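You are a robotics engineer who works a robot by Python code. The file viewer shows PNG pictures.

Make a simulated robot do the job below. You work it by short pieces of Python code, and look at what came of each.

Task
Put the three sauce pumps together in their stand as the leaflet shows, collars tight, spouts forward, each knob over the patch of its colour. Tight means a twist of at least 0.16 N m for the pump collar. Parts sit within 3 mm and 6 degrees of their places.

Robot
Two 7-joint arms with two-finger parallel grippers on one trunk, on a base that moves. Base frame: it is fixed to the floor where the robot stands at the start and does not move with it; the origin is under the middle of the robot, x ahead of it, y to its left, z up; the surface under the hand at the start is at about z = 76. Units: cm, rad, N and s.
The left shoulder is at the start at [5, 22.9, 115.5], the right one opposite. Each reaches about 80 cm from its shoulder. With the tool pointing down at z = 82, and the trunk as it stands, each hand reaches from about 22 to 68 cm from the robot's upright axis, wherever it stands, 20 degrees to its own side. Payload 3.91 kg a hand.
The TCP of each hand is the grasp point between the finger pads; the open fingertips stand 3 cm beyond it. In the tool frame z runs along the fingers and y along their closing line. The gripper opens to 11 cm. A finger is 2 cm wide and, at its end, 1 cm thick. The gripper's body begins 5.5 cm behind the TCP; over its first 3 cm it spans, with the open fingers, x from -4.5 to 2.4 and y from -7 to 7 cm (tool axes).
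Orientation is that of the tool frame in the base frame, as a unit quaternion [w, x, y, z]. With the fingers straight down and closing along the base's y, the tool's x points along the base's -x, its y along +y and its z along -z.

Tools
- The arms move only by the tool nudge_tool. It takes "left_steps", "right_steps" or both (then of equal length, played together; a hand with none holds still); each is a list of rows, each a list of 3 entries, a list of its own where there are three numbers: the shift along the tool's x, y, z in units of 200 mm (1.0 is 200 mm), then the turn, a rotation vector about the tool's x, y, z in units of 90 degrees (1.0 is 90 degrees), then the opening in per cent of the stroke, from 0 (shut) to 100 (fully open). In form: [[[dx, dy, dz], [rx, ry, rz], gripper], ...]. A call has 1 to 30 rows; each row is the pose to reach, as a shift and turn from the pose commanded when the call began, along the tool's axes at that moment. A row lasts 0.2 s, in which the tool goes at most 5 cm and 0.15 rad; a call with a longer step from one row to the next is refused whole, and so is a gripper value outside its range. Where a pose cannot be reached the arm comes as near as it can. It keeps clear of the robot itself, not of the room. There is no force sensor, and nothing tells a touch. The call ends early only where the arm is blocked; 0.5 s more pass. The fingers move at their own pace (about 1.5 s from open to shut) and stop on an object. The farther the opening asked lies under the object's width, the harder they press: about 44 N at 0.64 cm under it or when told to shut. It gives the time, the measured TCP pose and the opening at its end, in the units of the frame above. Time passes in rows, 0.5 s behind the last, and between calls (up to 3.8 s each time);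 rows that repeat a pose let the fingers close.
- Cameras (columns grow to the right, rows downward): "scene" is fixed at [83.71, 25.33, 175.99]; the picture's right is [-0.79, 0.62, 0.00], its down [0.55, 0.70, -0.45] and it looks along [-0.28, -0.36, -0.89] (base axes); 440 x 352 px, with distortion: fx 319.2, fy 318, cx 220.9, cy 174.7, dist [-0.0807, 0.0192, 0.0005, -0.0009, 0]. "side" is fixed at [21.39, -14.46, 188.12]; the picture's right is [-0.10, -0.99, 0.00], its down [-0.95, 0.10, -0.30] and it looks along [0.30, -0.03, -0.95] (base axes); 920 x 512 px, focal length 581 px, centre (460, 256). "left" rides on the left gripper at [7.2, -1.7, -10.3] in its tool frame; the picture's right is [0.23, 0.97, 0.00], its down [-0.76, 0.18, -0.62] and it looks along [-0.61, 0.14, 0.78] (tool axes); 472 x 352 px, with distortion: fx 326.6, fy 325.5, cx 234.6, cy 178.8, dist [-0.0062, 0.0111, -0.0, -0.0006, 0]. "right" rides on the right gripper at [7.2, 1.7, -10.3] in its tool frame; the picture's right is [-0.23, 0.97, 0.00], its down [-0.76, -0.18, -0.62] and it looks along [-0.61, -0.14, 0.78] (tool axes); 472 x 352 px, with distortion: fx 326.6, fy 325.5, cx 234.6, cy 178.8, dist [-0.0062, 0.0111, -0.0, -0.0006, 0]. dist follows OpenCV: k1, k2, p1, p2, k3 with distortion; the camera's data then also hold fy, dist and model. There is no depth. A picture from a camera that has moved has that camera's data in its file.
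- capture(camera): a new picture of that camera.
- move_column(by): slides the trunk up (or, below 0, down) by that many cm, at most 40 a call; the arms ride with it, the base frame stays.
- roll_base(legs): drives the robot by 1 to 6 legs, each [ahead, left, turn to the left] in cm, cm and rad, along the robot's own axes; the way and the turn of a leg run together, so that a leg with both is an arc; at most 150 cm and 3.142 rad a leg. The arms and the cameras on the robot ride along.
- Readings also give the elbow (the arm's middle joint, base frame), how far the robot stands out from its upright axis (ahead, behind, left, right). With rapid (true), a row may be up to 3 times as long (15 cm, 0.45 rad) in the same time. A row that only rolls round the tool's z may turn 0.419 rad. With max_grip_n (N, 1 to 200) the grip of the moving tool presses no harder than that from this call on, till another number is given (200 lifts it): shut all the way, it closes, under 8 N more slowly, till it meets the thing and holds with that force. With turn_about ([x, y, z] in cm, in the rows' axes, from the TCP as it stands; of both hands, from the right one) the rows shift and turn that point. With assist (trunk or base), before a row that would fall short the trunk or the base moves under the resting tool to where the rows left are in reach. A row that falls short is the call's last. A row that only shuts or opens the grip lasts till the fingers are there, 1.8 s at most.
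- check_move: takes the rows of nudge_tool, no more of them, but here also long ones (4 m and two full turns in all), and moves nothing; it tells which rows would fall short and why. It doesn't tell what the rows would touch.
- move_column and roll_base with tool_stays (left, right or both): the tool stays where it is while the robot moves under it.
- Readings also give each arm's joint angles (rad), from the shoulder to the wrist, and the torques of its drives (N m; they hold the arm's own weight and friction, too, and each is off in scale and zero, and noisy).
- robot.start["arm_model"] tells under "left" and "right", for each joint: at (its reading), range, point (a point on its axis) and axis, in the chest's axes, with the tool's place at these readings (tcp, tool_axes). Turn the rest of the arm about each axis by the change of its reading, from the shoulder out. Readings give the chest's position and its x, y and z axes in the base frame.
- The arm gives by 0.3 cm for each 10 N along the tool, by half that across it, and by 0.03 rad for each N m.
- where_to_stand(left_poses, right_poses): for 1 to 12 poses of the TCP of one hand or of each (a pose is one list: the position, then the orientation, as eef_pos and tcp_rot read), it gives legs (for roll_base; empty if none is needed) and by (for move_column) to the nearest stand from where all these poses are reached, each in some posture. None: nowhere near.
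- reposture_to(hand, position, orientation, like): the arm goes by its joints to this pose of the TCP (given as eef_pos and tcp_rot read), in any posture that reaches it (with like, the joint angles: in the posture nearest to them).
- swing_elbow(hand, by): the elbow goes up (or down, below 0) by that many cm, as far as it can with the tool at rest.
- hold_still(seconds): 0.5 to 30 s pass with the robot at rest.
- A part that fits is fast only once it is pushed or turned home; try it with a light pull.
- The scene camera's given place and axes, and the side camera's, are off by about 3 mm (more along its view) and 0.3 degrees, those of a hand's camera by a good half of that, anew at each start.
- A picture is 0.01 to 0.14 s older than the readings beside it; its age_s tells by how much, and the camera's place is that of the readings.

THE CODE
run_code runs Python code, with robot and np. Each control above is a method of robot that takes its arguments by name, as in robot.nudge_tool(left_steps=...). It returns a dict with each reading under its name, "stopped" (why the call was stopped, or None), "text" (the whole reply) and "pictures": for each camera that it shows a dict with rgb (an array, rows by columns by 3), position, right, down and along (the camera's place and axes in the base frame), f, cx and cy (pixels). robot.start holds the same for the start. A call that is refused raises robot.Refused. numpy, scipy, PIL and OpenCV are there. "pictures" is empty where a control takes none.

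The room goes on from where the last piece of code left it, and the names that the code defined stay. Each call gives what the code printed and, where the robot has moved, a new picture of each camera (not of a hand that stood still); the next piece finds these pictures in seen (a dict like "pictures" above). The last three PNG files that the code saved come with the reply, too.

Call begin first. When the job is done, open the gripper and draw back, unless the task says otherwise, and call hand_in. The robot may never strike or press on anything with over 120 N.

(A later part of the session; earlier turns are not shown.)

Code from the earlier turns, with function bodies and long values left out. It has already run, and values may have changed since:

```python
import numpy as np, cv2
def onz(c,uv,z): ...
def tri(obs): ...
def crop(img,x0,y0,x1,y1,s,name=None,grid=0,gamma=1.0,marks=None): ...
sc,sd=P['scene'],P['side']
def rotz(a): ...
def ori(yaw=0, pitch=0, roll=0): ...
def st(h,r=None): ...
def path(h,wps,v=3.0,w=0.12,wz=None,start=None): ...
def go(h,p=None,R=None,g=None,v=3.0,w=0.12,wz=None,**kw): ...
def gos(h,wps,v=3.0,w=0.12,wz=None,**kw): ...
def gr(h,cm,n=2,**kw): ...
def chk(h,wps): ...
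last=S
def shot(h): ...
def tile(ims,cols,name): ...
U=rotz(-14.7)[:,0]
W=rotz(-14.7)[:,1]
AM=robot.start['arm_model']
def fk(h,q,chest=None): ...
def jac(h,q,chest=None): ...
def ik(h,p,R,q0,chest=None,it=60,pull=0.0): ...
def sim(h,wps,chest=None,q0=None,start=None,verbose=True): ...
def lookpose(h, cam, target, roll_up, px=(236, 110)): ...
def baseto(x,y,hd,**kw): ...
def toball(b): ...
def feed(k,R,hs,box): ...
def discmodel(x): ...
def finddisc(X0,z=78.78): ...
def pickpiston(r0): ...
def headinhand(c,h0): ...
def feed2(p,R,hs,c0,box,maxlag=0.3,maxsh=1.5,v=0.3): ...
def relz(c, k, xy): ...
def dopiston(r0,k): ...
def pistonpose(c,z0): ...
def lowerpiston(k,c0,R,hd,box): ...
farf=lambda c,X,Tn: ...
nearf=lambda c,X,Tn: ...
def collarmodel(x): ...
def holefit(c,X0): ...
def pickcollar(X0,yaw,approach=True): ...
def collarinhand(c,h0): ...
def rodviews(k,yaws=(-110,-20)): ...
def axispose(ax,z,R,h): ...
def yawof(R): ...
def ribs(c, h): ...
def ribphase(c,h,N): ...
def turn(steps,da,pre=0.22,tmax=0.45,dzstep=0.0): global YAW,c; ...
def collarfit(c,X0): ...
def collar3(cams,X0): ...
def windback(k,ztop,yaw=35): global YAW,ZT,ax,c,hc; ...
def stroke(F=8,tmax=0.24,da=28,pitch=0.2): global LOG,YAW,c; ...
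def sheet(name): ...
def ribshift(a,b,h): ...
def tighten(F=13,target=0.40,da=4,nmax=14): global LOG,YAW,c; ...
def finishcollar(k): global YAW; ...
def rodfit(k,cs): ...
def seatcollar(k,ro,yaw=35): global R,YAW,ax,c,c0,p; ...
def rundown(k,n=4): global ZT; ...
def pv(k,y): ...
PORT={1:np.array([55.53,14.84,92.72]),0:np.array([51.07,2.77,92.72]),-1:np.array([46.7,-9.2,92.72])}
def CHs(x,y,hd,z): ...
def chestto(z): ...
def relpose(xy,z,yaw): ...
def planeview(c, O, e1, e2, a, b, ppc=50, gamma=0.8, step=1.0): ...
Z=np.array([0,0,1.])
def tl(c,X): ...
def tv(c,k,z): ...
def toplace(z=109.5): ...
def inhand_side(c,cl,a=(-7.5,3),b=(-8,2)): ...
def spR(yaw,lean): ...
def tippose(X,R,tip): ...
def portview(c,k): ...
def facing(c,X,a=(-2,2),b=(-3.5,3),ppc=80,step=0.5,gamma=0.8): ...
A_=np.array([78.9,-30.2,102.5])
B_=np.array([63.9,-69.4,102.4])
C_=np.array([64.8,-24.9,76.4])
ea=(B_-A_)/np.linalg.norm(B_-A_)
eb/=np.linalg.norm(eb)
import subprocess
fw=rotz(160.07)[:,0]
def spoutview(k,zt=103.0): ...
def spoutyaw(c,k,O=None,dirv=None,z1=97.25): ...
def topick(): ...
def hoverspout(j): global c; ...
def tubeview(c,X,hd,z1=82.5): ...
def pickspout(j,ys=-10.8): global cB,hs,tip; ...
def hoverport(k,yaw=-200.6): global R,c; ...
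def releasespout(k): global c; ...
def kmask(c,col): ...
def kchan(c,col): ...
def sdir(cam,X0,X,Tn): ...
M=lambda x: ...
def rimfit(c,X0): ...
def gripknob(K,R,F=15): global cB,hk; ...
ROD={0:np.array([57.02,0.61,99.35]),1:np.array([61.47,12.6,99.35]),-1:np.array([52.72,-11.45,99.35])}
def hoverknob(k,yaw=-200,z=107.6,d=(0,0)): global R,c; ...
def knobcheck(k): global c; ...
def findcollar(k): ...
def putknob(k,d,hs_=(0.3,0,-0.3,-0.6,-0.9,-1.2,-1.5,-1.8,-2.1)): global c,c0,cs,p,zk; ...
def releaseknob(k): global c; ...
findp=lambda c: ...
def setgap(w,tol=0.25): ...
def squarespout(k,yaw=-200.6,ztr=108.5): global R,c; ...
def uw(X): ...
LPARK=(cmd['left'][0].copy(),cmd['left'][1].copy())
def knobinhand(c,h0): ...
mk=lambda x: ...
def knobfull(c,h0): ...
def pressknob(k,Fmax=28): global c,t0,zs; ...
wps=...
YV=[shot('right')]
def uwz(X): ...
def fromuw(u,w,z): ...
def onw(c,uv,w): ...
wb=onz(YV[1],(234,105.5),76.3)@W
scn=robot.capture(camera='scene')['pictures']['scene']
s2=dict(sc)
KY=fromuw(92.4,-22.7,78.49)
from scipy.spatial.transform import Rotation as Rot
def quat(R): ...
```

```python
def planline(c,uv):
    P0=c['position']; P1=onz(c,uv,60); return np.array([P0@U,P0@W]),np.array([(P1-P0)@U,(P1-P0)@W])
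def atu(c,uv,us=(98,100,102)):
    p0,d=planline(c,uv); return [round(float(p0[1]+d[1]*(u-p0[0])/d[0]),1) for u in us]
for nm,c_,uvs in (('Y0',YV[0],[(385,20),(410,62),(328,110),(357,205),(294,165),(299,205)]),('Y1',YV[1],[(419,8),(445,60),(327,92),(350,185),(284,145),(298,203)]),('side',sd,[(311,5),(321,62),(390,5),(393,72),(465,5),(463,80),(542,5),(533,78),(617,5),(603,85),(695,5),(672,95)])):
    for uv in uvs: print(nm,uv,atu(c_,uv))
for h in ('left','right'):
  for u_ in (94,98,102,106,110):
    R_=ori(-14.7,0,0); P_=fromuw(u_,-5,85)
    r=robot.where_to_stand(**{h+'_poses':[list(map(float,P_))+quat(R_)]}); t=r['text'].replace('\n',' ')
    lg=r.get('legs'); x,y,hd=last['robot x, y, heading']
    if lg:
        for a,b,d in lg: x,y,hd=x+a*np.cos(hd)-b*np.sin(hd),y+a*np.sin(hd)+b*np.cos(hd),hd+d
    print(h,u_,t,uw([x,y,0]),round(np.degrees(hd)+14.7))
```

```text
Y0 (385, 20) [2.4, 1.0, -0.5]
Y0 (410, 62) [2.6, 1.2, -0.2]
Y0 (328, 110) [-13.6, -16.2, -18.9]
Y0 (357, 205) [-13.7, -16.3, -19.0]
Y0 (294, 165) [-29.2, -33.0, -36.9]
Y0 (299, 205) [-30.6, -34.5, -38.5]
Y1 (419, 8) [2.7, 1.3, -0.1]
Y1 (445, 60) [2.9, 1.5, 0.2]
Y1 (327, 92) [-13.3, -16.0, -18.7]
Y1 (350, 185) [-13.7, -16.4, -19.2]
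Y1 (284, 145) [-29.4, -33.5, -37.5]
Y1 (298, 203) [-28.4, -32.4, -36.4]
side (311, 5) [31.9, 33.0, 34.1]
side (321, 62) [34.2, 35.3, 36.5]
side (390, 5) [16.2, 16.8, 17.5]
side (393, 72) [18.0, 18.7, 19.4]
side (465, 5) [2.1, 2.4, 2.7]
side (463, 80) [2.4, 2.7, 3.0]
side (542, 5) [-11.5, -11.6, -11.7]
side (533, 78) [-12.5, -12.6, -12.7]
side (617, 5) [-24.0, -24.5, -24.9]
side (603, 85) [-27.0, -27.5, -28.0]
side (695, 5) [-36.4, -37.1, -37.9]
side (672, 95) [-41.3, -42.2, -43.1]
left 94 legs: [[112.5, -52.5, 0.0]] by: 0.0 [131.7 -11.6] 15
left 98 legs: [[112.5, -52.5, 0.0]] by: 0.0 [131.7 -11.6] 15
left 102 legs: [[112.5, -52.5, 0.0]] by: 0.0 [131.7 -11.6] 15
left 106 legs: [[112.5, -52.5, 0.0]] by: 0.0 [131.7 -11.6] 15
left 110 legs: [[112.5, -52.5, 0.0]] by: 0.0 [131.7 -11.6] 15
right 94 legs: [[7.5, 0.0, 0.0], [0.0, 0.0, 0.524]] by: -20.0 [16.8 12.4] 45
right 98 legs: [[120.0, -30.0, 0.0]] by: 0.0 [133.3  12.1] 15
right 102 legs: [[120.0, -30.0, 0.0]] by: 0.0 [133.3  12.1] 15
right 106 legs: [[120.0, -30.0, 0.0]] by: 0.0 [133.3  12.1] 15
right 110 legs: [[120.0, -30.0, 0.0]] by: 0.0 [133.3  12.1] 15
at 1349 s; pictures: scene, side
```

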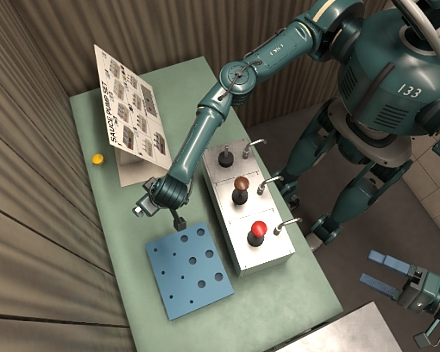

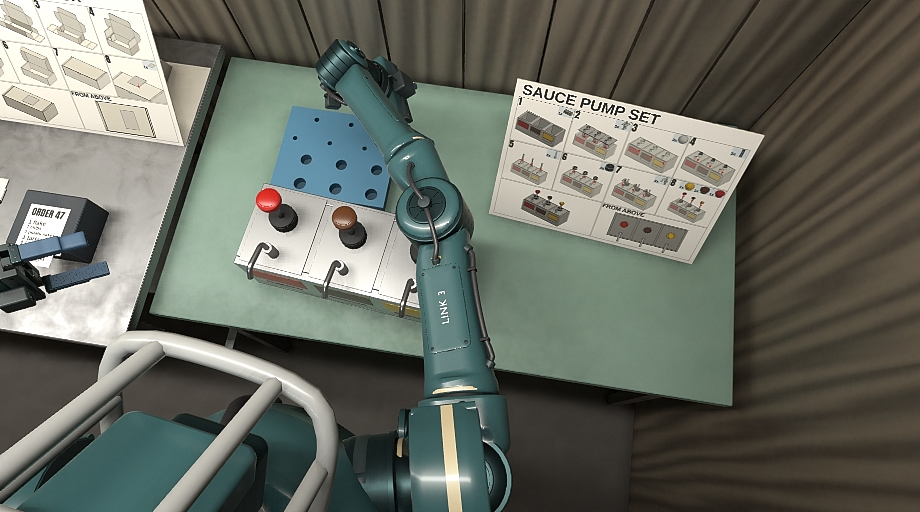

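```python
s_=dict(sd); s_['rgb']=robot.capture(camera='side')['pictures']['side']['rgb']
def wallv(c,u): return planeview(c,fromuw(u,0,0),-W,Z,(-22,45),(70,100),ppc=13,step=5,gamma=0.6)
tile([wallv(c_,u_) for c_ in (s_,s2,YV[0],YV[1]) for u_ in (98,100)],2,'a.png')
```

```text
at 1349 s; pictures: a.png
```

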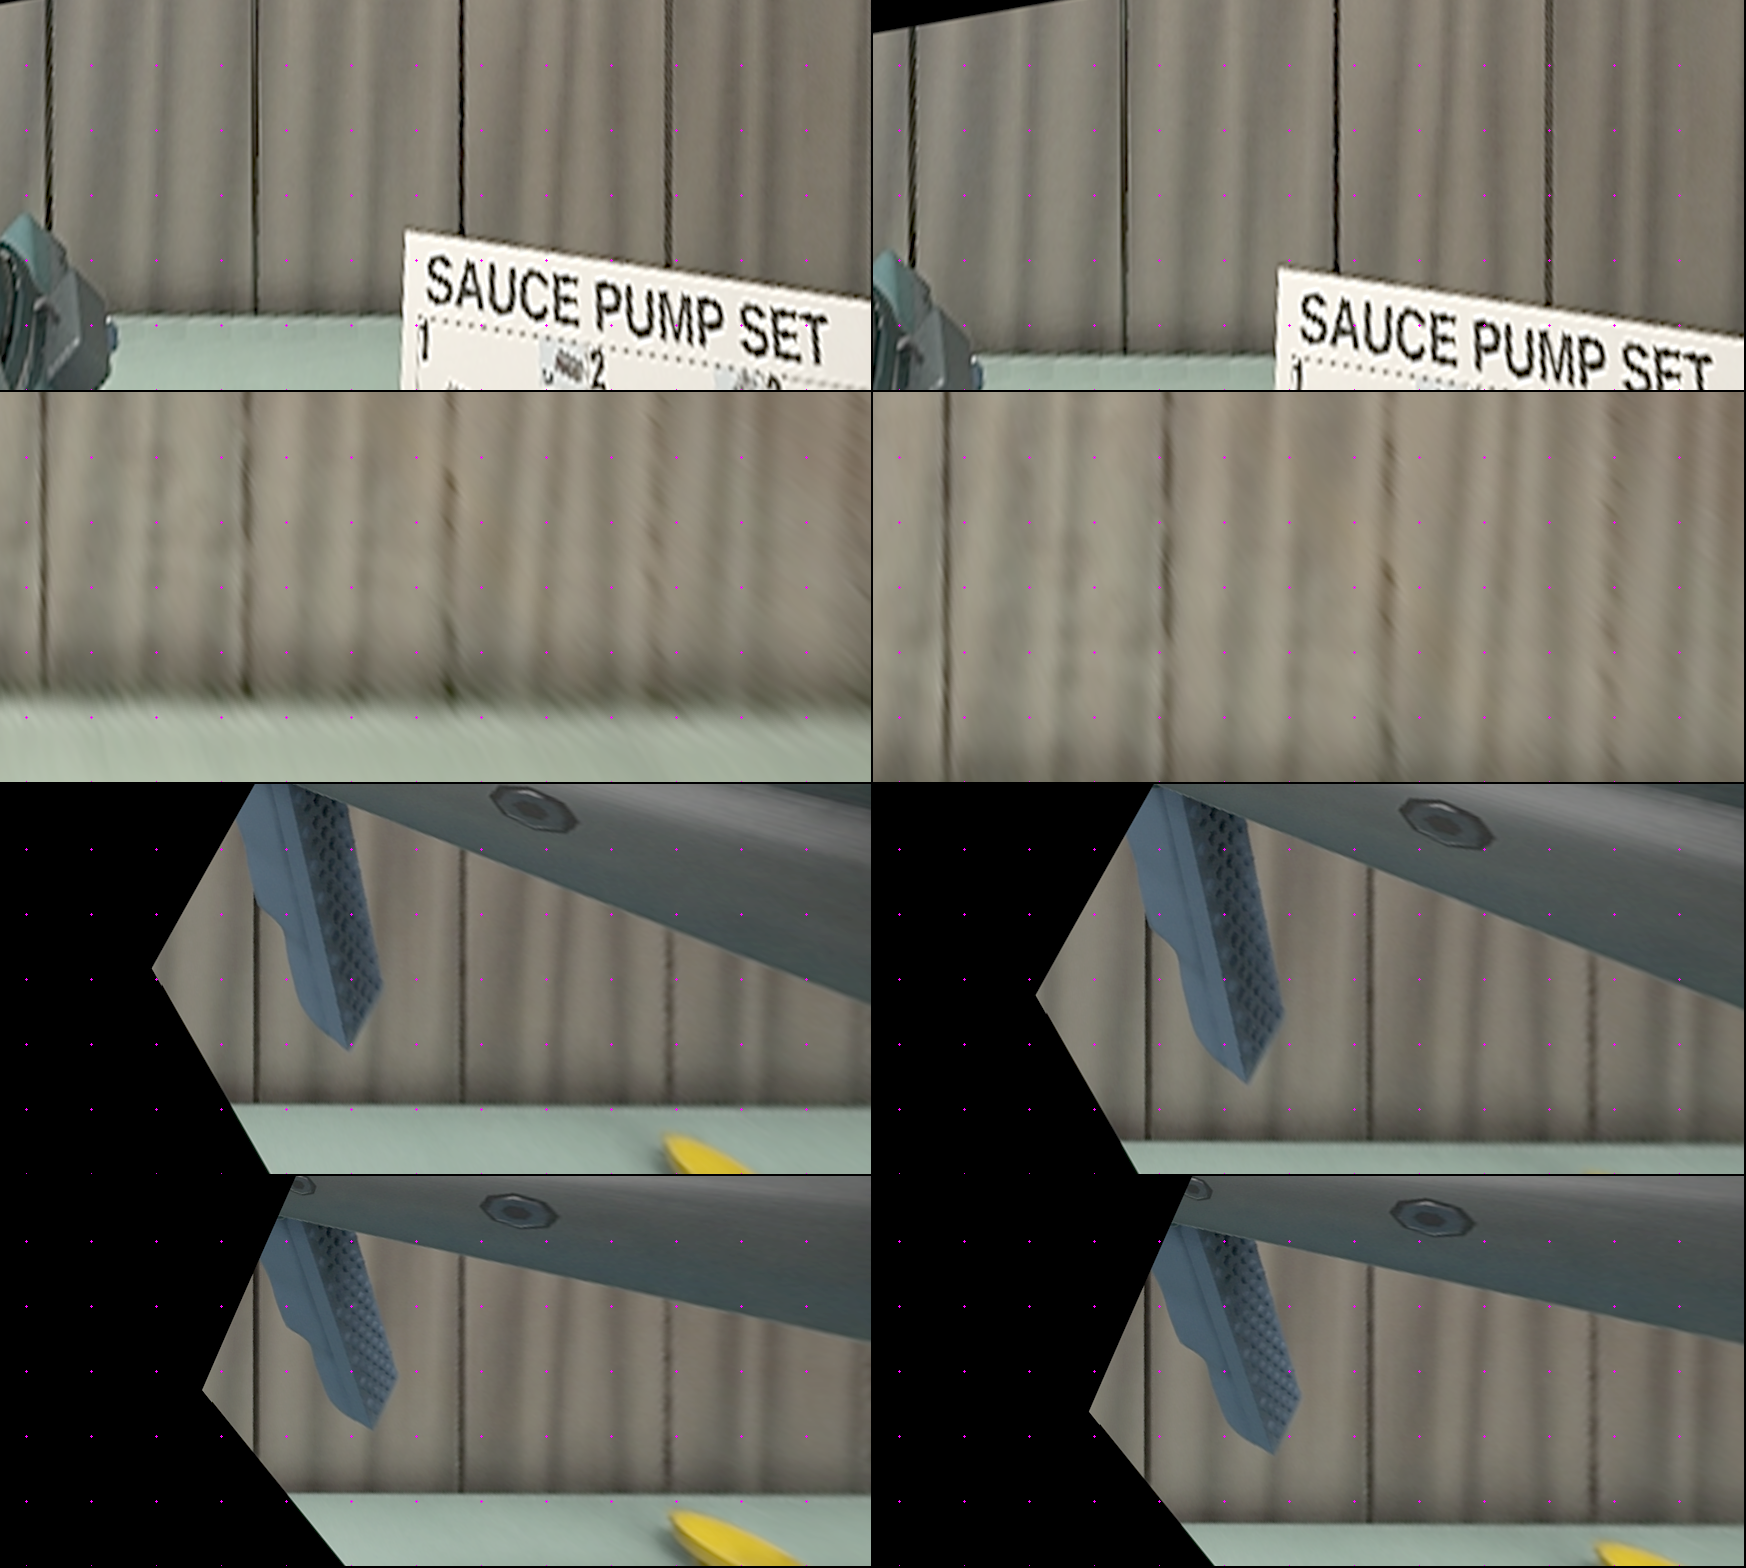

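```python
TW=np.array([U,W,Z])   # world -> (u,w,z)
def segd(P,a,b):
    ab=b-a; t=np.clip(((P-a)@ab)/(ab@ab),0,1); return np.linalg.norm(P-a-t[...,None]*ab,axis=-1)
def boxd(P,o,ax,lo,hi):
    L=(P-o)@ax.T; d=np.maximum(np.maximum(lo-L,L-hi),0); return np.linalg.norm(d,axis=-1)
_en=np.cross(ea,eb); SH=(A_,np.array([ea,eb,_en]),np.array([0,-30.3,-0.35]),np.array([42.1,0.1,0.35]))
_eh=np.cross(Z,ea); _eh/=np.linalg.norm(_eh); _eh*=np.sign(_eh@U)   # horizontal, toward the wall
WB=fromuw(86.0,-18.15,76.3); WT=fromuw(80.4,-18.2,97)
_e2=WT-WB; _e2-=ea*(_e2@ea); _l=np.linalg.norm(_e2); _e2/=_l; _e3=np.cross(ea,_e2); _e3*=np.sign(_e3@U)
def obst(P):
    P=np.asarray(P,float); d={}
    d['wall']=98.0-P@U
    d['table']=boxd(P,np.zeros(3),TW,np.array([37.6,-58,70]),np.array([97.6,52,76.0]))
    d['sheet']=boxd(P,*SH)
    d['wedge']=boxd(P,WB,np.array([ea,_e2,_e3]),np.array([0,0,-4]),np.array([26,_l,0]))
    d['plate']=boxd(P,fromuw(87.9,-9.9,76),np.array([ea,_eh,Z]),np.array([0,-19,0]),np.array([42,0,0.5]))
    d['stand']=boxd(P,np.array([55.61,1.11,76]),rotz(-19.93).T,np.array([-7.9,-19.6,0]),np.array([7.9,19.6,14.3]))
    d['pumps']=np.min([segd(P,ROD[k]*[1,1,0]+[0,0,90],ROD[k]*[1,1,0]+[0,0,100.3 if k>-1 else 99])-(2.3 if k>-1 else 1.0) for k in ROD]+[segd(P,PORT[k]+[0,0,4.5],PORT[k]+[0,0,5.2]+5*fw)-1 for k in PORT],axis=0)
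    d['tray']=boxd(P,fromuw(69.5,13.5,76),TW,np.array([-5,0,0]),np.array([17,23,2.55]))
    return d
def gridpts(lo,hi,st_=1.5):
    ax=[np.linspace(l,h_,max(2,int(np.ceil((h_-l)/st_))+1)) for l,h_ in zip(lo,hi)]; Gd=np.array(np.meshgrid(*ax,indexing='ij')).reshape(3,-1).T
    return Gd[(np.isclose(Gd,lo)|np.isclose(Gd,hi)).any(1)]
def handpts(h,g=5.5):
    s=1 if h=='right' else -1; out=[gridpts([-4.5,-6.4,-12],[2.4,6.4,-5.5]),gridpts([5.5,s*1.7-2,-14],[10,s*1.7+2,-9]),gridpts([2.4,-1,-15],[7,1,-12])]
    for sg in (1,-1): out+=[gridpts([-1,g/2,0],[1,g/2+1.1,3],1)*[1,sg,1],gridpts([-1.1,g/2,-5.5],[1.1,g/2+2.1,0.3],1)*[1,sg,1]]
    return np.vstack(out)
HP={h:handpts(h) for h in ('left','right')}
def mind(d,r=0): k_=min(d,key=lambda k:np.min(d[k]-r)); return float(np.min(d[k_]-r)),k_
def handclear(h,P,R,skip=('table','plate')):
    d=obst(HP[h]@R.T+P); zt=min(np.min(d['table']),np.min(d['plate'])); lowz=(HP[h]@R.T+P)[:,2].min()-76
    for k_ in skip: d.pop(k_)
    a=mind(d); Wp=P-np.linspace(12,19,4)[:,None]*R[:,2]; b=mind(obst(Wp),np.array([4,4,4.3,4.8]))
    return min(a,b),lowz
def armclear(S,E,Wr):
    t=np.linspace(0,1,13)[:,None]; P=np.vstack([S+(E-S)*t,E+(Wr-E)*t]); r=np.r_[7.5,6.5,5,[4.2]*8,5,5.6,5.6,4.8,[3.6]*8,3.2,3.2,3.5]
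    return mind(obst(P),r)
def grasppose(psi,th,back=1.8,zc=78.15):
    R_=ori(-104.7+psi,th,180); return np.array([KY[0],KY[1],zc])-back*R_[:,2],R_
for th in (30,40,50,60,70):
    print(th,[(psi,)+(lambda r:(round(r[0][0],1),r[0][1],round(r[1],1)))(handclear('right',*grasppose(psi,th))) for psi in (10,20,25,30,35,40,45)])
```

```text
30 [(10, -0.4, 'wall', np.float64(0.6)), (20, 0.1, 'wedge', np.float64(0.6)), (25, 0.0, 'wedge', np.float64(0.6)), (30, 0.0, 'wedge', np.float64(0.6)), (35, 0.0, 'wedge', np.float64(0.6)), (40, 0.0, 'wedge', np.float64(0.6)), (45, -0.5, 'sheet', np.float64(0.6))]
40 [(10, -0.2, 'wall', np.float64(0.6)), (20, 0.0, 'wedge', np.float64(0.6)), (25, 0.0, 'wedge', np.float64(0.6)), (30, 0.0, 'wedge', np.float64(0.6)), (35, -0.1, 'sheet', np.float64(0.6)), (40, -0.8, 'sheet', np.float64(0.6)), (45, -1.5, 'sheet', np.float64(0.6))]
50 [(10, 0.0, 'wall', np.float64(0.6)), (20, 0.0, 'wedge', np.float64(0.6)), (25, 0.0, 'wedge', np.float64(0.6)), (30, 0.0, 'wedge', np.float64(0.6)), (35, -0.2, 'sheet', np.float64(0.6)), (40, -1.1, 'sheet', np.float64(0.6)), (45, -1.9, 'sheet', np.float64(0.6))]
60 [(10, 0.2, 'wall', np.float64(0.7)), (20, 0.0, 'wedge', np.float64(0.7)), (25, 0.0, 'wedge', np.float64(0.7)), (30, 0.0, 'wedge', np.float64(0.7)), (35, 0.0, 'wedge', np.float64(0.7)), (40, -0.9, 'sheet', np.float64(0.7)), (45, -1.8, 'sheet', np.float64(0.7))]
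70 [(10, 0.3, 'wall', np.float64(0.4)), (20, 0.0, 'wedge', np.float64(0.4)), (25, 0.0, 'wedge', np.float64(0.4)), (30, 0.0, 'wedge', np.float64(0.4)), (35, 0.0, 'wedge', np.float64(0.4)), (40, -0.1, 'sheet', np.float64(0.4)), (45, -1.2, 'sheet', np.float64(0.4))]
at 1349 s; pictures: none, as the robot has not moved
```

```python
c=shot('right'); cl=shot('left'); print(c['P'],cl['position'])
# the side camera looks almost along the tool now and then; use the left camera's stored view and a fresh side view
def hv(cam,c,x0): return planeview(cam,c['P']+x0*c['R'][:,0],c['R'][:,1],-c['R'][:,2],(-10,10),(-5,22),ppc=28,step=1,gamma=0.7)
go('right',[74,-6,106],ori(-80,20),v=2.5,quiet=True); go('right',[62,6,110],ori(-100),v=3,quiet=True)
setgap(5.0); go('right',[51,14,109],ori(-110),v=3,quiet=True); c=shot('right'); cl=shot('left'); print(tl(c,cl['position']))
tile([hv(cl,c,2.4),hv(cl,c,0),crop(cl['rgb'],150,0,472,260,2.5,gamma=0.7)],3,'a.png')
```

```text
[ 76.969 -11.827  98.054] [ 54.472  49.129 111.625]
[34.297 -8.816 -2.288]
at 1358 s; pictures: scene, right, side
```

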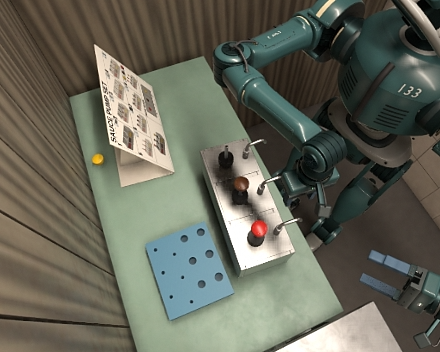

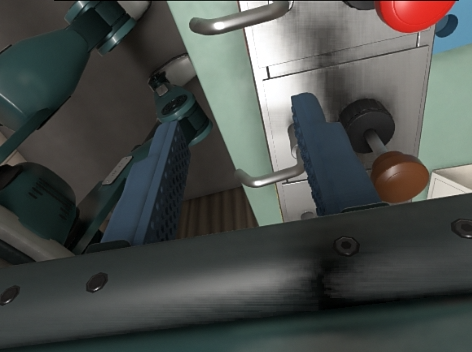

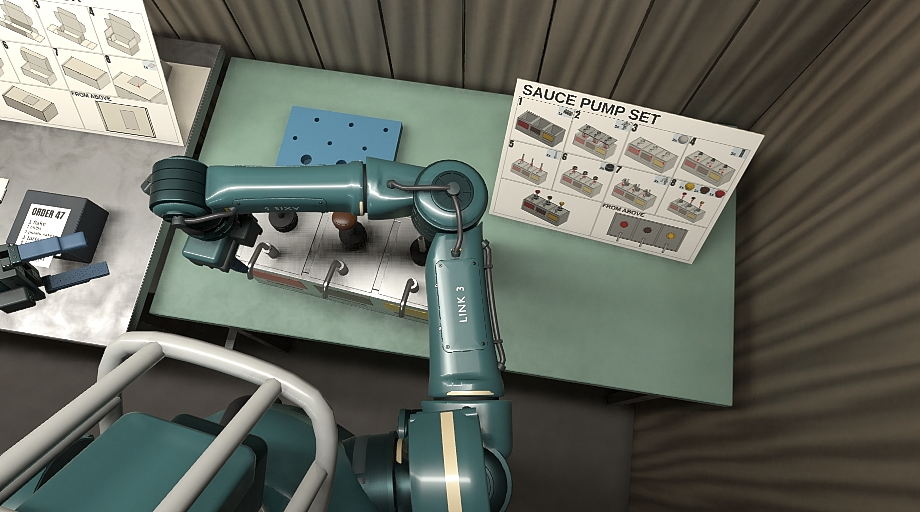

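```python
def hv(cam,c,x0): return planeview(cam,c['P']+x0*c['R'][:,0],c['R'][:,1],-c['R'][:,2],(-10,10),(-5,22),ppc=36,step=1,gamma=0.55)
tile([hv(cl,c,2.4),hv(cl,c,0)],2,'a.png')
```

```text
at 1358 s; pictures: a.png
```

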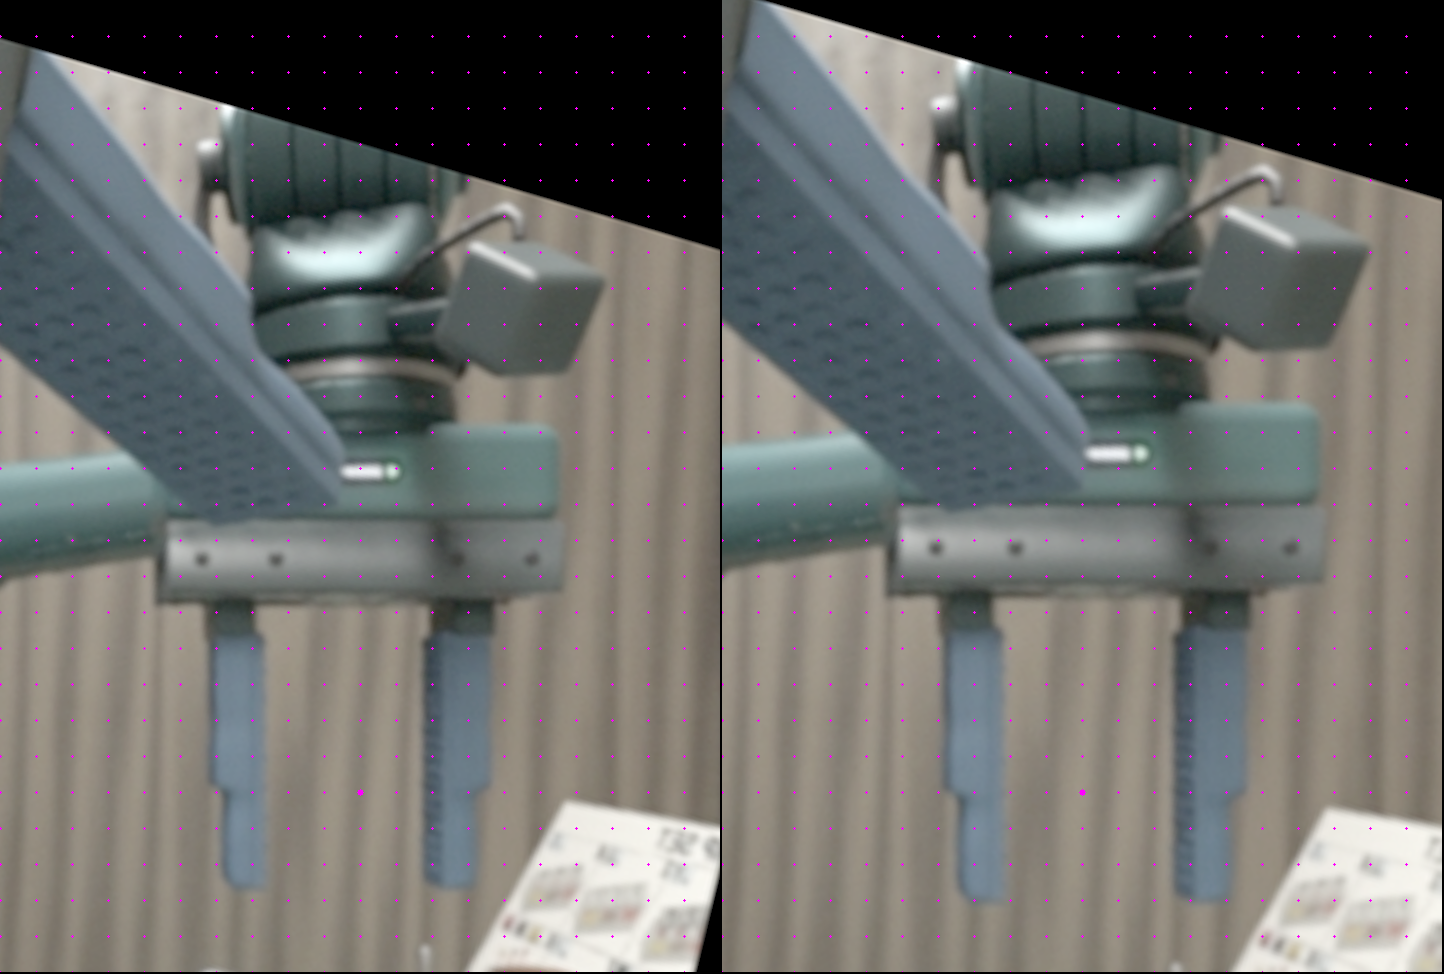

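```python
def handpts(h,g=5.5):
    s=1 if h=='right' else -1; out=[gridpts([-4.5,-5.7,-10.4],[2.4,5.7,-5.4]),gridpts([5.5,s*1.7-2.3,-14],[10,s*1.7+2.3,-9]),gridpts([2.4,-1,-15],[7,2,-12])]
    for sg in (1,-1): out+=[gridpts([-1,g/2,0],[1,g/2+1.05,3],1)*[1,sg,1],gridpts([-1.1,g/2,-5.5],[1.1,g/2+1.55,0.2],1)*[1,sg,1]]
    return np.vstack(out)
HP={h:handpts(h,6.0) for h in ('left','right')}
for th in (50,55,60,65):
    print(th,[(psi,)+(lambda r:(round(r[0][0],1),r[0][1],round(float(r[1]),1)))(handclear('right',*grasppose(psi,th,back=2.2))) for psi in (8,12,15,18,22)])
def baseuw(u,w,rel): p=fromuw(u,w,0); return p[0],p[1],rel-14.7
def elbowik(h,P,R,q0,ch,up,it=40):
    # slide along the null space so that the elbow's height is 'up' (or as near as joints allow)
    q,e=ik(h,P,R,q0,ch); rg=np.array(AM[h]['range'])
    for i in range(it):
        J=jac(h,q,ch)*np.array([1,1,1,20,20,20.])[:,None]; n=np.linalg.svd(J)[2][-1]
        z0=fk(h,q,ch)[2][3][2]; z1=fk(h,q+0.01*n,ch)[2][3][2]; g=(z1-z0)/0.01
        if abs(up-z0)<0.1 or abs(g)<0.3: break
        q2,e2=ik(h,P,R,q+n*np.clip((up-z0)/g,-0.12,0.12),ch)
        if e2>0.1 or (q2<rg[:,0]+0.15).any() or (q2>rg[:,1]-0.15).any(): break
        q,e=q2,e2
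    return q,e
res=[]
for th,psi in ((55,15),(60,15),(65,15)):
  P_,R_=grasppose(psi,th,back=2.2)
  for ub in (14,16.8):
   for wb_ in (15,22,29):
    for rel_ in (45,60):
     for cz in (108,112,116):
      x,y,hd=baseuw(ub,wb_,rel_); ch=CHs(x,y,hd,cz)
      for q7 in (2.2,):
        q,e=ik('right',P_,R_,[1.3,0.8,-1.6,0.7,-2.4,1.2,q7],ch,it=150)
        if e>0.1: continue
        Pn=fk('right',q,ch)[2]; S,E,Wr=Pn[1],Pn[3],Pn[5]; mid=(S+Wr)/2
        q2,e2=elbowik('right',P_,R_,q,ch,200); P2=fk('right',q2,ch)[2]
        res.append((armclear(P2[1],P2[3],P2[5]),armclear(S,E,Wr),th,ub,wb_,rel_,cz,round(np.linalg.norm(S-Wr),1),q.round(2),q2.round(2),uwz(P2[3])))
res.sort(key=lambda r:-r[0][0])
for r in res[:25]: print(round(r[0][0],1),r[0][1],'| plain',round(r[1][0],1),r[1][1],r[2:8],r[9],r[10])
```

```text
50 [(8, 0.6, 'wall', 0.9), (12, 0.9, 'wall', 0.9), (15, 0.8, 'wedge', 0.9), (18, 0.3, 'wedge', 0.9), (22, 0.0, 'wedge', 0.9)]
55 [(8, 0.6, 'wall', 0.9), (12, 1.0, 'wall', 0.9), (15, 0.8, 'wedge', 0.9), (18, 0.4, 'wedge', 0.9), (22, 0.0, 'wedge', 0.9)]
60 [(8, 0.7, 'wall', 0.9), (12, 1.1, 'wedge', 0.9), (15, 0.7, 'wedge', 0.9), (18, 0.3, 'wedge', 0.9), (22, 0.1, 'wedge', 0.9)]
65 [(8, 0.8, 'wall', 0.9), (12, 1.1, 'wedge', 0.9), (15, 0.7, 'wedge', 0.9), (18, 0.3, 'wedge', 0.9), (22, 0.0, 'wedge', 0.9)]
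3.7 sheet | plain 3.7 sheet (65, 16.8, 22, 60, 116, np.float64(59.4)) [ 0.6   1.32 -2.18  0.61 -1.72  0.83  2.3 ] [ 66.9   3.9 107.6]
3.5 sheet | plain 3.5 sheet (65, 14, 22, 60, 112, np.float64(59.9)) [ 0.68  1.35 -2.17  0.53 -1.69  0.86  2.13] [ 64.4   3.7 104.8]
3.0 sheet | plain 2.9 sheet (65, 16.8, 22, 60, 112, np.float64(57.5)) [ 0.99  1.48 -2.4   0.82 -1.9   0.9   2.33] [ 67.1   1.9 108.4]
3.0 pumps | plain 2.5 pumps (65, 16.8, 29, 45, 112, np.float64(60.2)) [ 1.01  1.18 -2.36  0.47 -1.84  0.88  2.08] [ 63.8   3.8 103.9]
2.8 sheet | plain 2.8 sheet (60, 16.8, 22, 60, 116, np.float64(59.1)) [ 0.66  1.37 -2.2   0.65 -1.65  0.77  2.22] [ 67.1   3.2 109.1]
2.7 sheet | plain 2.6 sheet (65, 14, 22, 60, 108, np.float64(58.4)) [ 1.1   1.52 -2.36  0.73 -1.92  0.95  2.16] [ 64.1   1.3 105.3]
2.7 sheet | plain 2.6 sheet (60, 14, 22, 60, 112, np.float64(59.7)) [ 0.8   1.39 -2.29  0.56 -1.57  0.8   2.04] [ 64.6   3.3 106.1]
2.6 pumps | plain 0.9 sheet (60, 16.8, 22, 60, 108, np.float64(55.8)) [-0.75  1.74 -0.78  0.97 -1.69  0.78  2.27] [ 67.6   2.6 109.8]
2.6 pumps | plain 1.8 sheet (65, 16.8, 22, 60, 108, np.float64(55.9)) [-0.92  1.72 -0.58  0.96 -1.82  0.87  2.36] [ 67.7   2.7 108.7]
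2.6 sheet | plain 2.2 sheet (60, 16.8, 29, 45, 112, np.float64(60.0)) [ 1.07  1.23 -2.34  0.51 -1.79  0.85  1.99] [ 63.7   2.9 105.1]
2.5 sheet | plain 2.1 sheet (65, 14, 15, 60, 116, np.float64(59.9)) [ 0.83  1.21 -2.36  0.53 -1.64  0.94  2.23] [ 65.    0.7 106.6]
2.4 sheet | plain 1.7 sheet (65, 16.8, 22, 45, 116, np.float64(60.0)) [ 1.02  1.05 -2.38  0.51 -1.85  0.98  2.2 ] [ 64.5   0.2 106.1]
2.1 sheet | plain -1.2 sheet (60, 16.8, 15, 60, 108, np.float64(53.7)) [-0.97  1.91 -0.6   1.12 -1.62  0.84  2.39] [ 69.    0.4 111.8]
2.0 sheet | plain 2.0 sheet (60, 16.8, 22, 60, 112, np.float64(57.3)) [ 0.89  1.54 -2.21  0.84 -1.89  0.88  2.24] [ 66.5   0.5 109.5]
2.0 sheet | plain -0.6 sheet (65, 16.8, 15, 60, 108, np.float64(54.0)) [-0.97  1.82 -0.46  1.11 -1.82  1.    2.45] [ 68.7  -1.4 110.4]
2.0 sheet | plain 1.4 sheet (65, 16.8, 15, 60, 116, np.float64(57.5)) [ 0.99  1.33 -2.4   0.82 -1.87  1.01  2.42] [ 68.2  -1.4 110. ]
1.9 pumps | plain 0.7 pumps (65, 16.8, 29, 45, 108, np.float64(58.7)) [ 1.29  1.33 -2.37  0.7  -2.09  0.99  2.1 ] [ 63.2   0.9 104.2]
1.8 sheet | plain 1.8 sheet (55, 16.8, 22, 60, 116, np.float64(58.9)) [ 0.7   1.41 -2.22  0.67 -1.56  0.72  2.12] [ 67.    2.5 110.2]
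1.8 sheet | plain 1.8 sheet (60, 14, 22, 60, 108, np.float64(58.3)) [ 1.    1.57 -2.16  0.74 -1.9   0.93  2.06] [ 63.6   0.2 106.1]
1.8 pumps | plain 1.5 pumps (55, 16.8, 29, 60, 112, np.float64(60.2)) [ 0.31  1.43 -2.03  0.48 -1.17  0.6   1.79] [ 66.    7.5 105.9]
1.8 sheet | plain 1.7 sheet (55, 14, 22, 60, 112, np.float64(59.7)) [ 0.84  1.43 -2.31  0.57 -1.46  0.77  1.93] [ 64.5   2.7 107.1]
1.7 sheet | plain 0.1 sheet (55, 16.8, 22, 60, 108, np.float64(55.9)) [-0.55  1.75 -0.96  0.96 -1.58  0.73  2.15] [ 67.3   2.1 110.7]
1.7 sheet | plain 1.0 pumps (60, 16.8, 29, 45, 108, np.float64(58.6)) [ 1.34  1.37 -2.34  0.7  -2.04  0.97  2.  ] [ 62.8   0.  104.9]
1.7 sheet | plain 1.2 sheet (60, 14, 15, 60, 116, np.float64(59.5)) [ 0.9   1.27 -2.36  0.59 -1.62  0.9   2.18] [ 65.3  -0.4 108.3]
1.6 sheet | plain 1.1 sheet (60, 14, 22, 45, 112, np.float64(60.4)) [ 1.12  1.09 -2.33  0.43 -1.79  0.97  1.97] [ 62.2  -0.2 104. ]
at 1358 s; pictures: none, as the robot has not moved
```

```python
gos('right',[(np.array([58,0,109.]),ori(-150)),relpose((56,-21),109,-190)],v=3,w=0.14)
baseto(17,19,25)
go('right',[76,-2,108.5],ori(-215),v=3,w=0.14,quiet=True); st('right')
baseto(*baseuw(11.5,22,60)); st('right'); st('left'); print(last['stands out'],last['chest position'])
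s2=dict(sc); s2['rgb']=robot.capture(camera='scene')['pictures']['scene']['rgb']
tile([crop(s2['rgb'],200,40,440,320,3.5,grid=20,gamma=0.6)],1,'a.png')
```

```text
right t 1360.5 p [ 67.91 -13.42 109.12] err [-0.05 -0.24  0.12] rerr [ 0.1  0.3 -0. ] gap 5.0 q [1.625, 0.597, -1.459, 1.279, -1.564, 1.723, 0.864] 
base [17.24, 18.73, 0.44] [17.18, 19.01, 121.94] None []
right t 1365.7 p [ 75.97  -1.93 108.59] err [-0.03  0.07  0.09] rerr [ 0.3 -0.3 -0. ] gap 5.0 q [1.578, 1.29, -1.4, 1.63, -1.562, 1.744, 1.398] 
base [16.67, 18.53, 0.795] [16.68, 18.36, 121.89] None []
right t 1367.6 p [ 79.1   19.21 108.66] err [0. 0. 0.] rerr [0. 0. 0.] gap 5.0 q [1.578, 1.286, -1.4, 1.628, -1.562, 1.745, 1.398] 
left t 1367.6 p [ 22.99  66.45 109.66] err [0. 0. 0.] rerr [0. 0. 0.] gap 11.0 q [0.855, 1.655, -1.114, 1.972, -0.23, 0.871, -0.157] 
[50.2, 29.5, 59.7, 57.9] [16.68, 18.36, 121.89]
at 1368 s; pictures: scene, right, left, side, a.png
```

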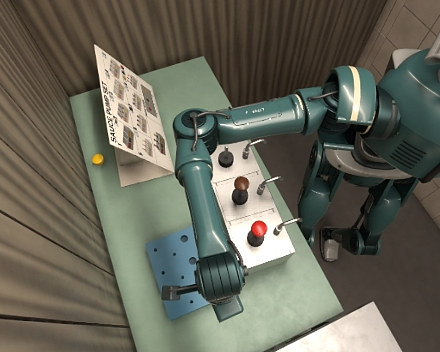

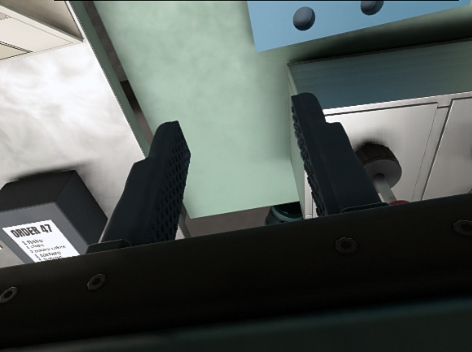

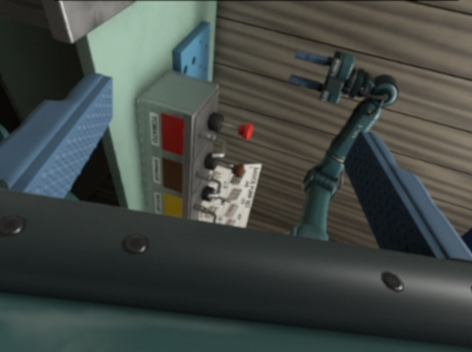

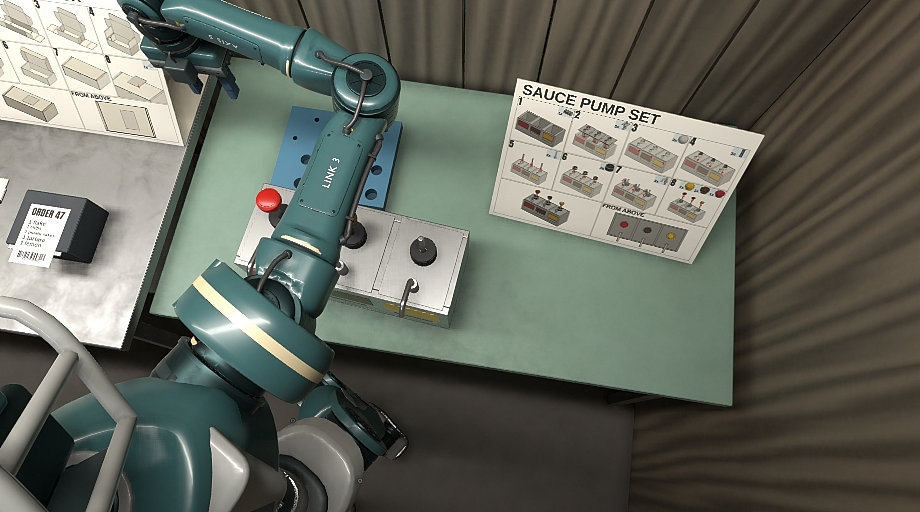

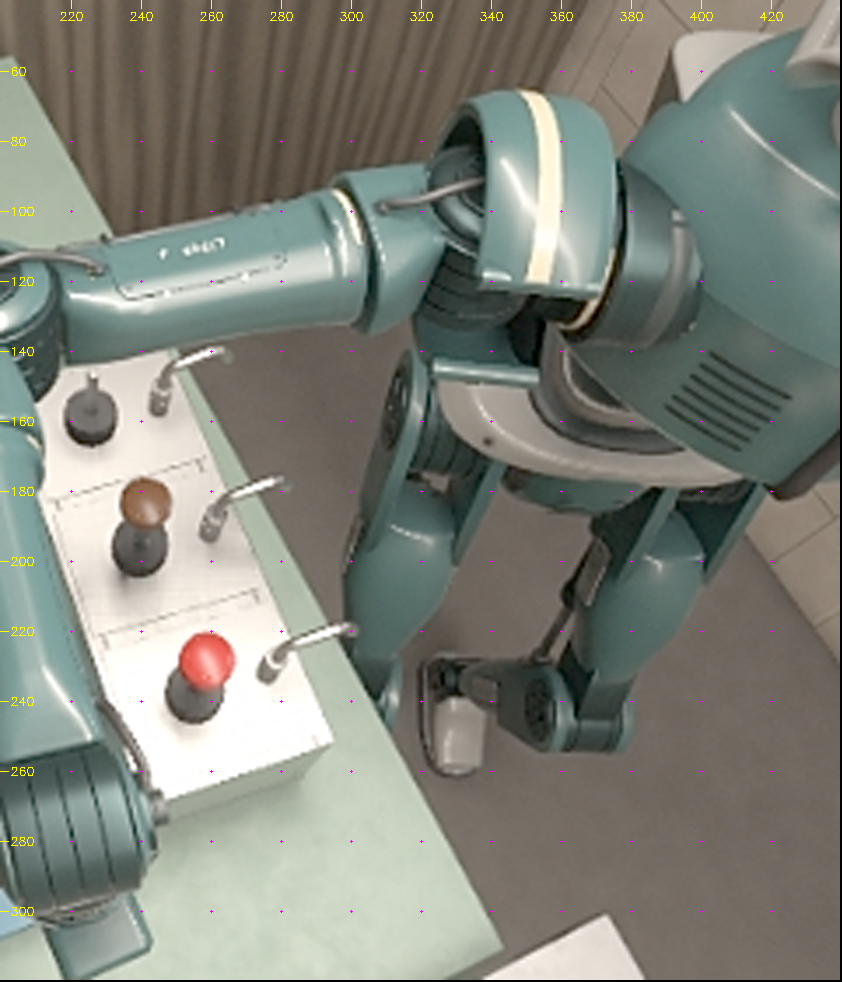

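```python
s_=dict(sd); s_['rgb']=robot.capture(camera='side')['pictures']['side']['rgb']
for nm,a,b in (('knee',(318,402),(303,232)),('hip',(318,470),(318,160))):
    r=tri([(s_,a),(s2,b)]); X=r[0] if isinstance(r,tuple) else r; print(nm,uwz(np.array(X)),r)
for z in (45,55,65,75,85): print(z,'hip outer',uwz(onz(s2,(309,160),z)),'thigh',uwz(onz(s2,(298,205),z)), 'side pelvis',uwz(onz(s_,(330,420),z)))
cam=fromuw(30,75,100); P_,R_=lookpose('left',cam,fromuw(31,15,72),[0,0,1],px=(236,100)); print(P_,uwz(P_))
sim('left',[(P_,R_)]); print(chk('left',[(P_,R_)]))
```

```text
knee [27.7 24.9 48.4] (array([33.103, 17.046, 48.44 ]), array([0.81, 0.81]))
hip [18.8 12.  81.3] (array([21.241,  6.861, 81.343]), array([4.4, 4.4]))
45 hip outer [ 6.8 -5.8 45. ] thigh [23.  12.1 45. ] side pelvis [23.6 22.5 45. ]
55 hip outer [11.9 -1.9 55. ] thigh [26.9 14.7 55. ] side pelvis [23.6 20.4 55. ]
65 hip outer [17.1  2.1 65. ] thigh [30.8 17.3 65. ] side pelvis [23.7 18.2 65. ]
75 hip outer [22.3  6.  75. ] thigh [34.8 19.8 75. ] side pelvis [23.7 16.  75. ]
85 hip outer [27.5  9.9 85. ] thigh [38.7 22.4 85. ] side pelvis [23.8 13.9 85. ]
[45.053 55.041 92.651] [29.6 64.7 92.7]
q [ 1.23  0.08 -2.24  0.4   0.14  1.98 -2.26] worst 2.65 elbow [ 23.3  59.2 110.4] wrist [44.8 73.4 94.9]
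left hand would fall short: row 1 (row 1: joint 6 at its end (1 is at the shoulder); short by 3.6 cm and 0.244 rad; the last pose is in reach with the trunk moved by -25.0 cm; with assist the robot looks for a place from which the rows are in reach)
{'stopped': None, 'text': 'left hand would fall short: row 1 (row 1: joint 6 at its end (1 is at the shoulder); short by 3.6 cm and 0.244 rad; the last pose is in reach with the trunk moved by -25.0 cm; with assist the robot looks for a place from which the rows are in reach)', 'left hand would fall short': 'row 1 (row 1: joint 6 at its end (1 is at the shoulder); short by 3.6 cm and 0.244 rad; the last pose is in reach with the trunk moved by -25.0 cm; with assist the robot looks for a place from which the rows are in reach)', 'pictures': {}}
at 1368 s; pictures: scene, side
```

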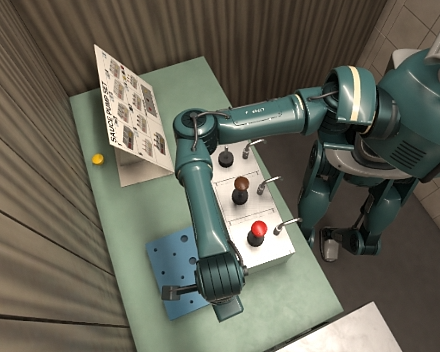

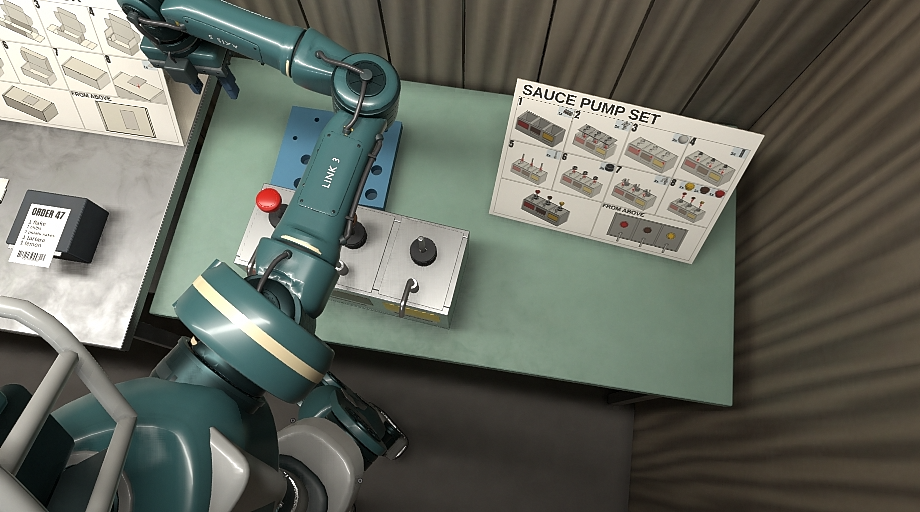

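```python
HP={h:handpts(h,5.4) for h in ('left','right')}
def simclear(wps,ch,q0,start,h='right',up=None):
    q=np.array(q0,float); st_=start
    for i,wp in enumerate(wps):
        worst=0; ac=(99,''); hc_=(99,''); lz=99
        for p_,R_,g in path(h,[wp],2,0.1,start=st_):
            q,e=ik(h,p_,R_,q,ch); worst=max(worst,e); Pn=fk(h,q,ch)[2]
            ac=min(ac,armclear(Pn[1],Pn[3],Pn[5])); a,b=handclear(h,p_,R_); hc_=min(hc_,a); lz=min(lz,b)
        if up is not None and i==up[0]: q,e=elbowik(h,p_,R_,q,ch,up[1]); Pn=fk(h,q,ch)[2]
        st_=(p_,R_); print(uwz(p_),'q',q.round(2),'e',round(worst,1),'elbow',uwz(Pn[3]),'d',round(np.linalg.norm(Pn[1]-Pn[5]),1),'arm',round(ac[0],1),ac[1],'hand',round(hc_[0],1),hc_[1],'low',round(lz,1))
    return q
psi,th=13,63; PG,RG=grasppose(psi,th,back=2.2); dg=rotz(-104.7+psi)[:,0]
for ub,wb_,cz in ((16.3,22,114),(16.8,22,114),(16.8,24,113)):
    x,y,hd=baseuw(ub,wb_,60); ch=CHs(x,y,hd,cz); q0=last['right_joint angles']; p0,R0=fk('right',q0,ch)[:2]; print(ub,wb_,cz)
    wps=[(fromuw(82,20,101),ori(-272,-20)),(PG-24*dg+[0,0,14],RG),(PG-18*dg+[0,0,4],RG),(PG-9*dg+[0,0,2],RG),(PG-4*dg+[0,0,0.5],RG),(PG,RG)]
    simclear(wps,ch,q0,(p0,R0))
```

```text
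16.3 22 114
[ 82.  20. 101.] q [ 1.14  1.6  -1.    1.68 -1.77  1.98  2.42] e 0.0 elbow [ 66.1   0.3 114.7] d 43.7 arm 7.9 pumps hand 10.3 wall low 21.5
[86.6  2.6 93.1] q [ 0.76  1.68 -1.24  1.57 -2.27  1.88  2.35] e 0.0 elbow [ 65.2  -1.1 115.5] d 46.0 arm 8.4 pumps hand 6.7 wall low 14.9
[87.9 -3.3 83.1] q [ 0.62  1.57 -1.42  1.32 -2.24  1.54  2.45] e 0.0 elbow [ 66.2   0.7 112.4] d 50.6 arm 8.4 pumps hand 5.4 wall low 4.9
[ 89.9 -12.   81.1] q [ 0.51  1.55 -1.53  1.08 -2.15  1.25  2.39] e 0.0 elbow [ 66.1   0.5 111.8] d 54.3 arm 8.3 sheet hand 3.0 wedge low 2.9
[ 91.1 -16.9  79.6] q [ 0.43  1.48 -1.6   0.86 -2.04  1.07  2.32] e 0.0 elbow [ 66.2   1.2 109.7] d 57.1 arm 5.2 sheet hand 1.5 wedge low 1.4
[ 92.  -20.8  79.1] q [ 0.34  1.4  -1.63  0.63 -1.9   0.93  2.2 ] e 0.0 elbow [ 65.9   1.8 107.1] d 59.2 arm 2.9 sheet hand 1.0 wedge low 0.9
16.8 22 114
[ 82.  20. 101.] q [ 1.16  1.61 -1.02  1.7  -1.76  1.98  2.43] e 0.0 elbow [ 66.4   0.1 114.8] d 43.2 arm 7.8 pumps hand 10.3 wall low 21.5
[86.6  2.6 93.1] q [ 0.76  1.69 -1.25  1.59 -2.27  1.88  2.37] e 0.0 elbow [ 65.6  -1.3 115.7] d 45.5 arm 8.3 pumps hand 6.7 wall low 14.9
[87.9 -3.3 83.1] q [ 0.62  1.58 -1.44  1.35 -2.24  1.55  2.47] e 0.0 elbow [ 66.6   0.5 112.7] d 50.2 arm 8.3 pumps hand 5.4 wall low 4.9
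[ 89.9 -12.   81.1] q [ 0.52  1.57 -1.55  1.11 -2.15  1.25  2.41] e 0.0 elbow [ 66.5   0.3 112.2] d 53.9 arm 8.3 pumps hand 3.0 wedge low 2.9
[ 91.1 -16.9  79.6] q [ 0.44  1.5  -1.62  0.9  -2.05  1.07  2.34] e 0.0 elbow [ 66.6   1.  110.1] d 56.7 arm 5.2 sheet hand 1.5 wedge low 1.4
[ 92.  -20.8  79.1] q [ 0.35  1.42 -1.66  0.68 -1.91  0.93  2.23] e 0.0 elbow [ 66.5   1.5 107.8] d 58.8 arm 2.9 sheet hand 1.0 wedge low 0.9
16.8 24 113
[ 82.  20. 101.] q [ 1.17  1.67 -1.02  1.72 -1.75  1.98  2.39] e 0.0 elbow [ 65.6   0.6 114.5] d 42.9 arm 6.5 pumps hand 10.3 wall low 20.7
[86.6  2.6 93.1] q [ 0.82  1.75 -1.32  1.61 -2.27  1.85  2.34] e 0.0 elbow [ 64.7  -0.5 115.8] d 45.1 arm 7.3 pumps hand 6.7 wall low 14.9
[87.9 -3.3 83.1] q [ 0.7   1.63 -1.53  1.37 -2.23  1.51  2.46] e 0.0 elbow [ 66.1   1.5 112.9] d 49.9 arm 7.3 pumps hand 5.4 wall low 4.9
[ 89.9 -12.   81.1] q [ 0.6   1.6  -1.66  1.12 -2.14  1.21  2.39] e 0.0 elbow [ 66.2   1.7 112.1] d 53.9 arm 7.3 pumps hand 3.0 wedge low 2.9
[ 91.1 -16.9  79.6] q [ 0.51  1.52 -1.75  0.89 -2.01  1.01  2.32] e 0.0 elbow [ 66.5   2.6 109.9] d 56.8 arm 5.7 sheet hand 1.5 wedge low 1.4
[ 92.  -20.8  79.1] q [ 0.4   1.43 -1.8   0.65 -1.81  0.86  2.2 ] e 0.0 elbow [ 66.5   3.4 107.2] d 59.0 arm 3.5 sheet hand 1.0 wedge low 0.9
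at 1368 s; pictures: none, as the robot has not moved
```

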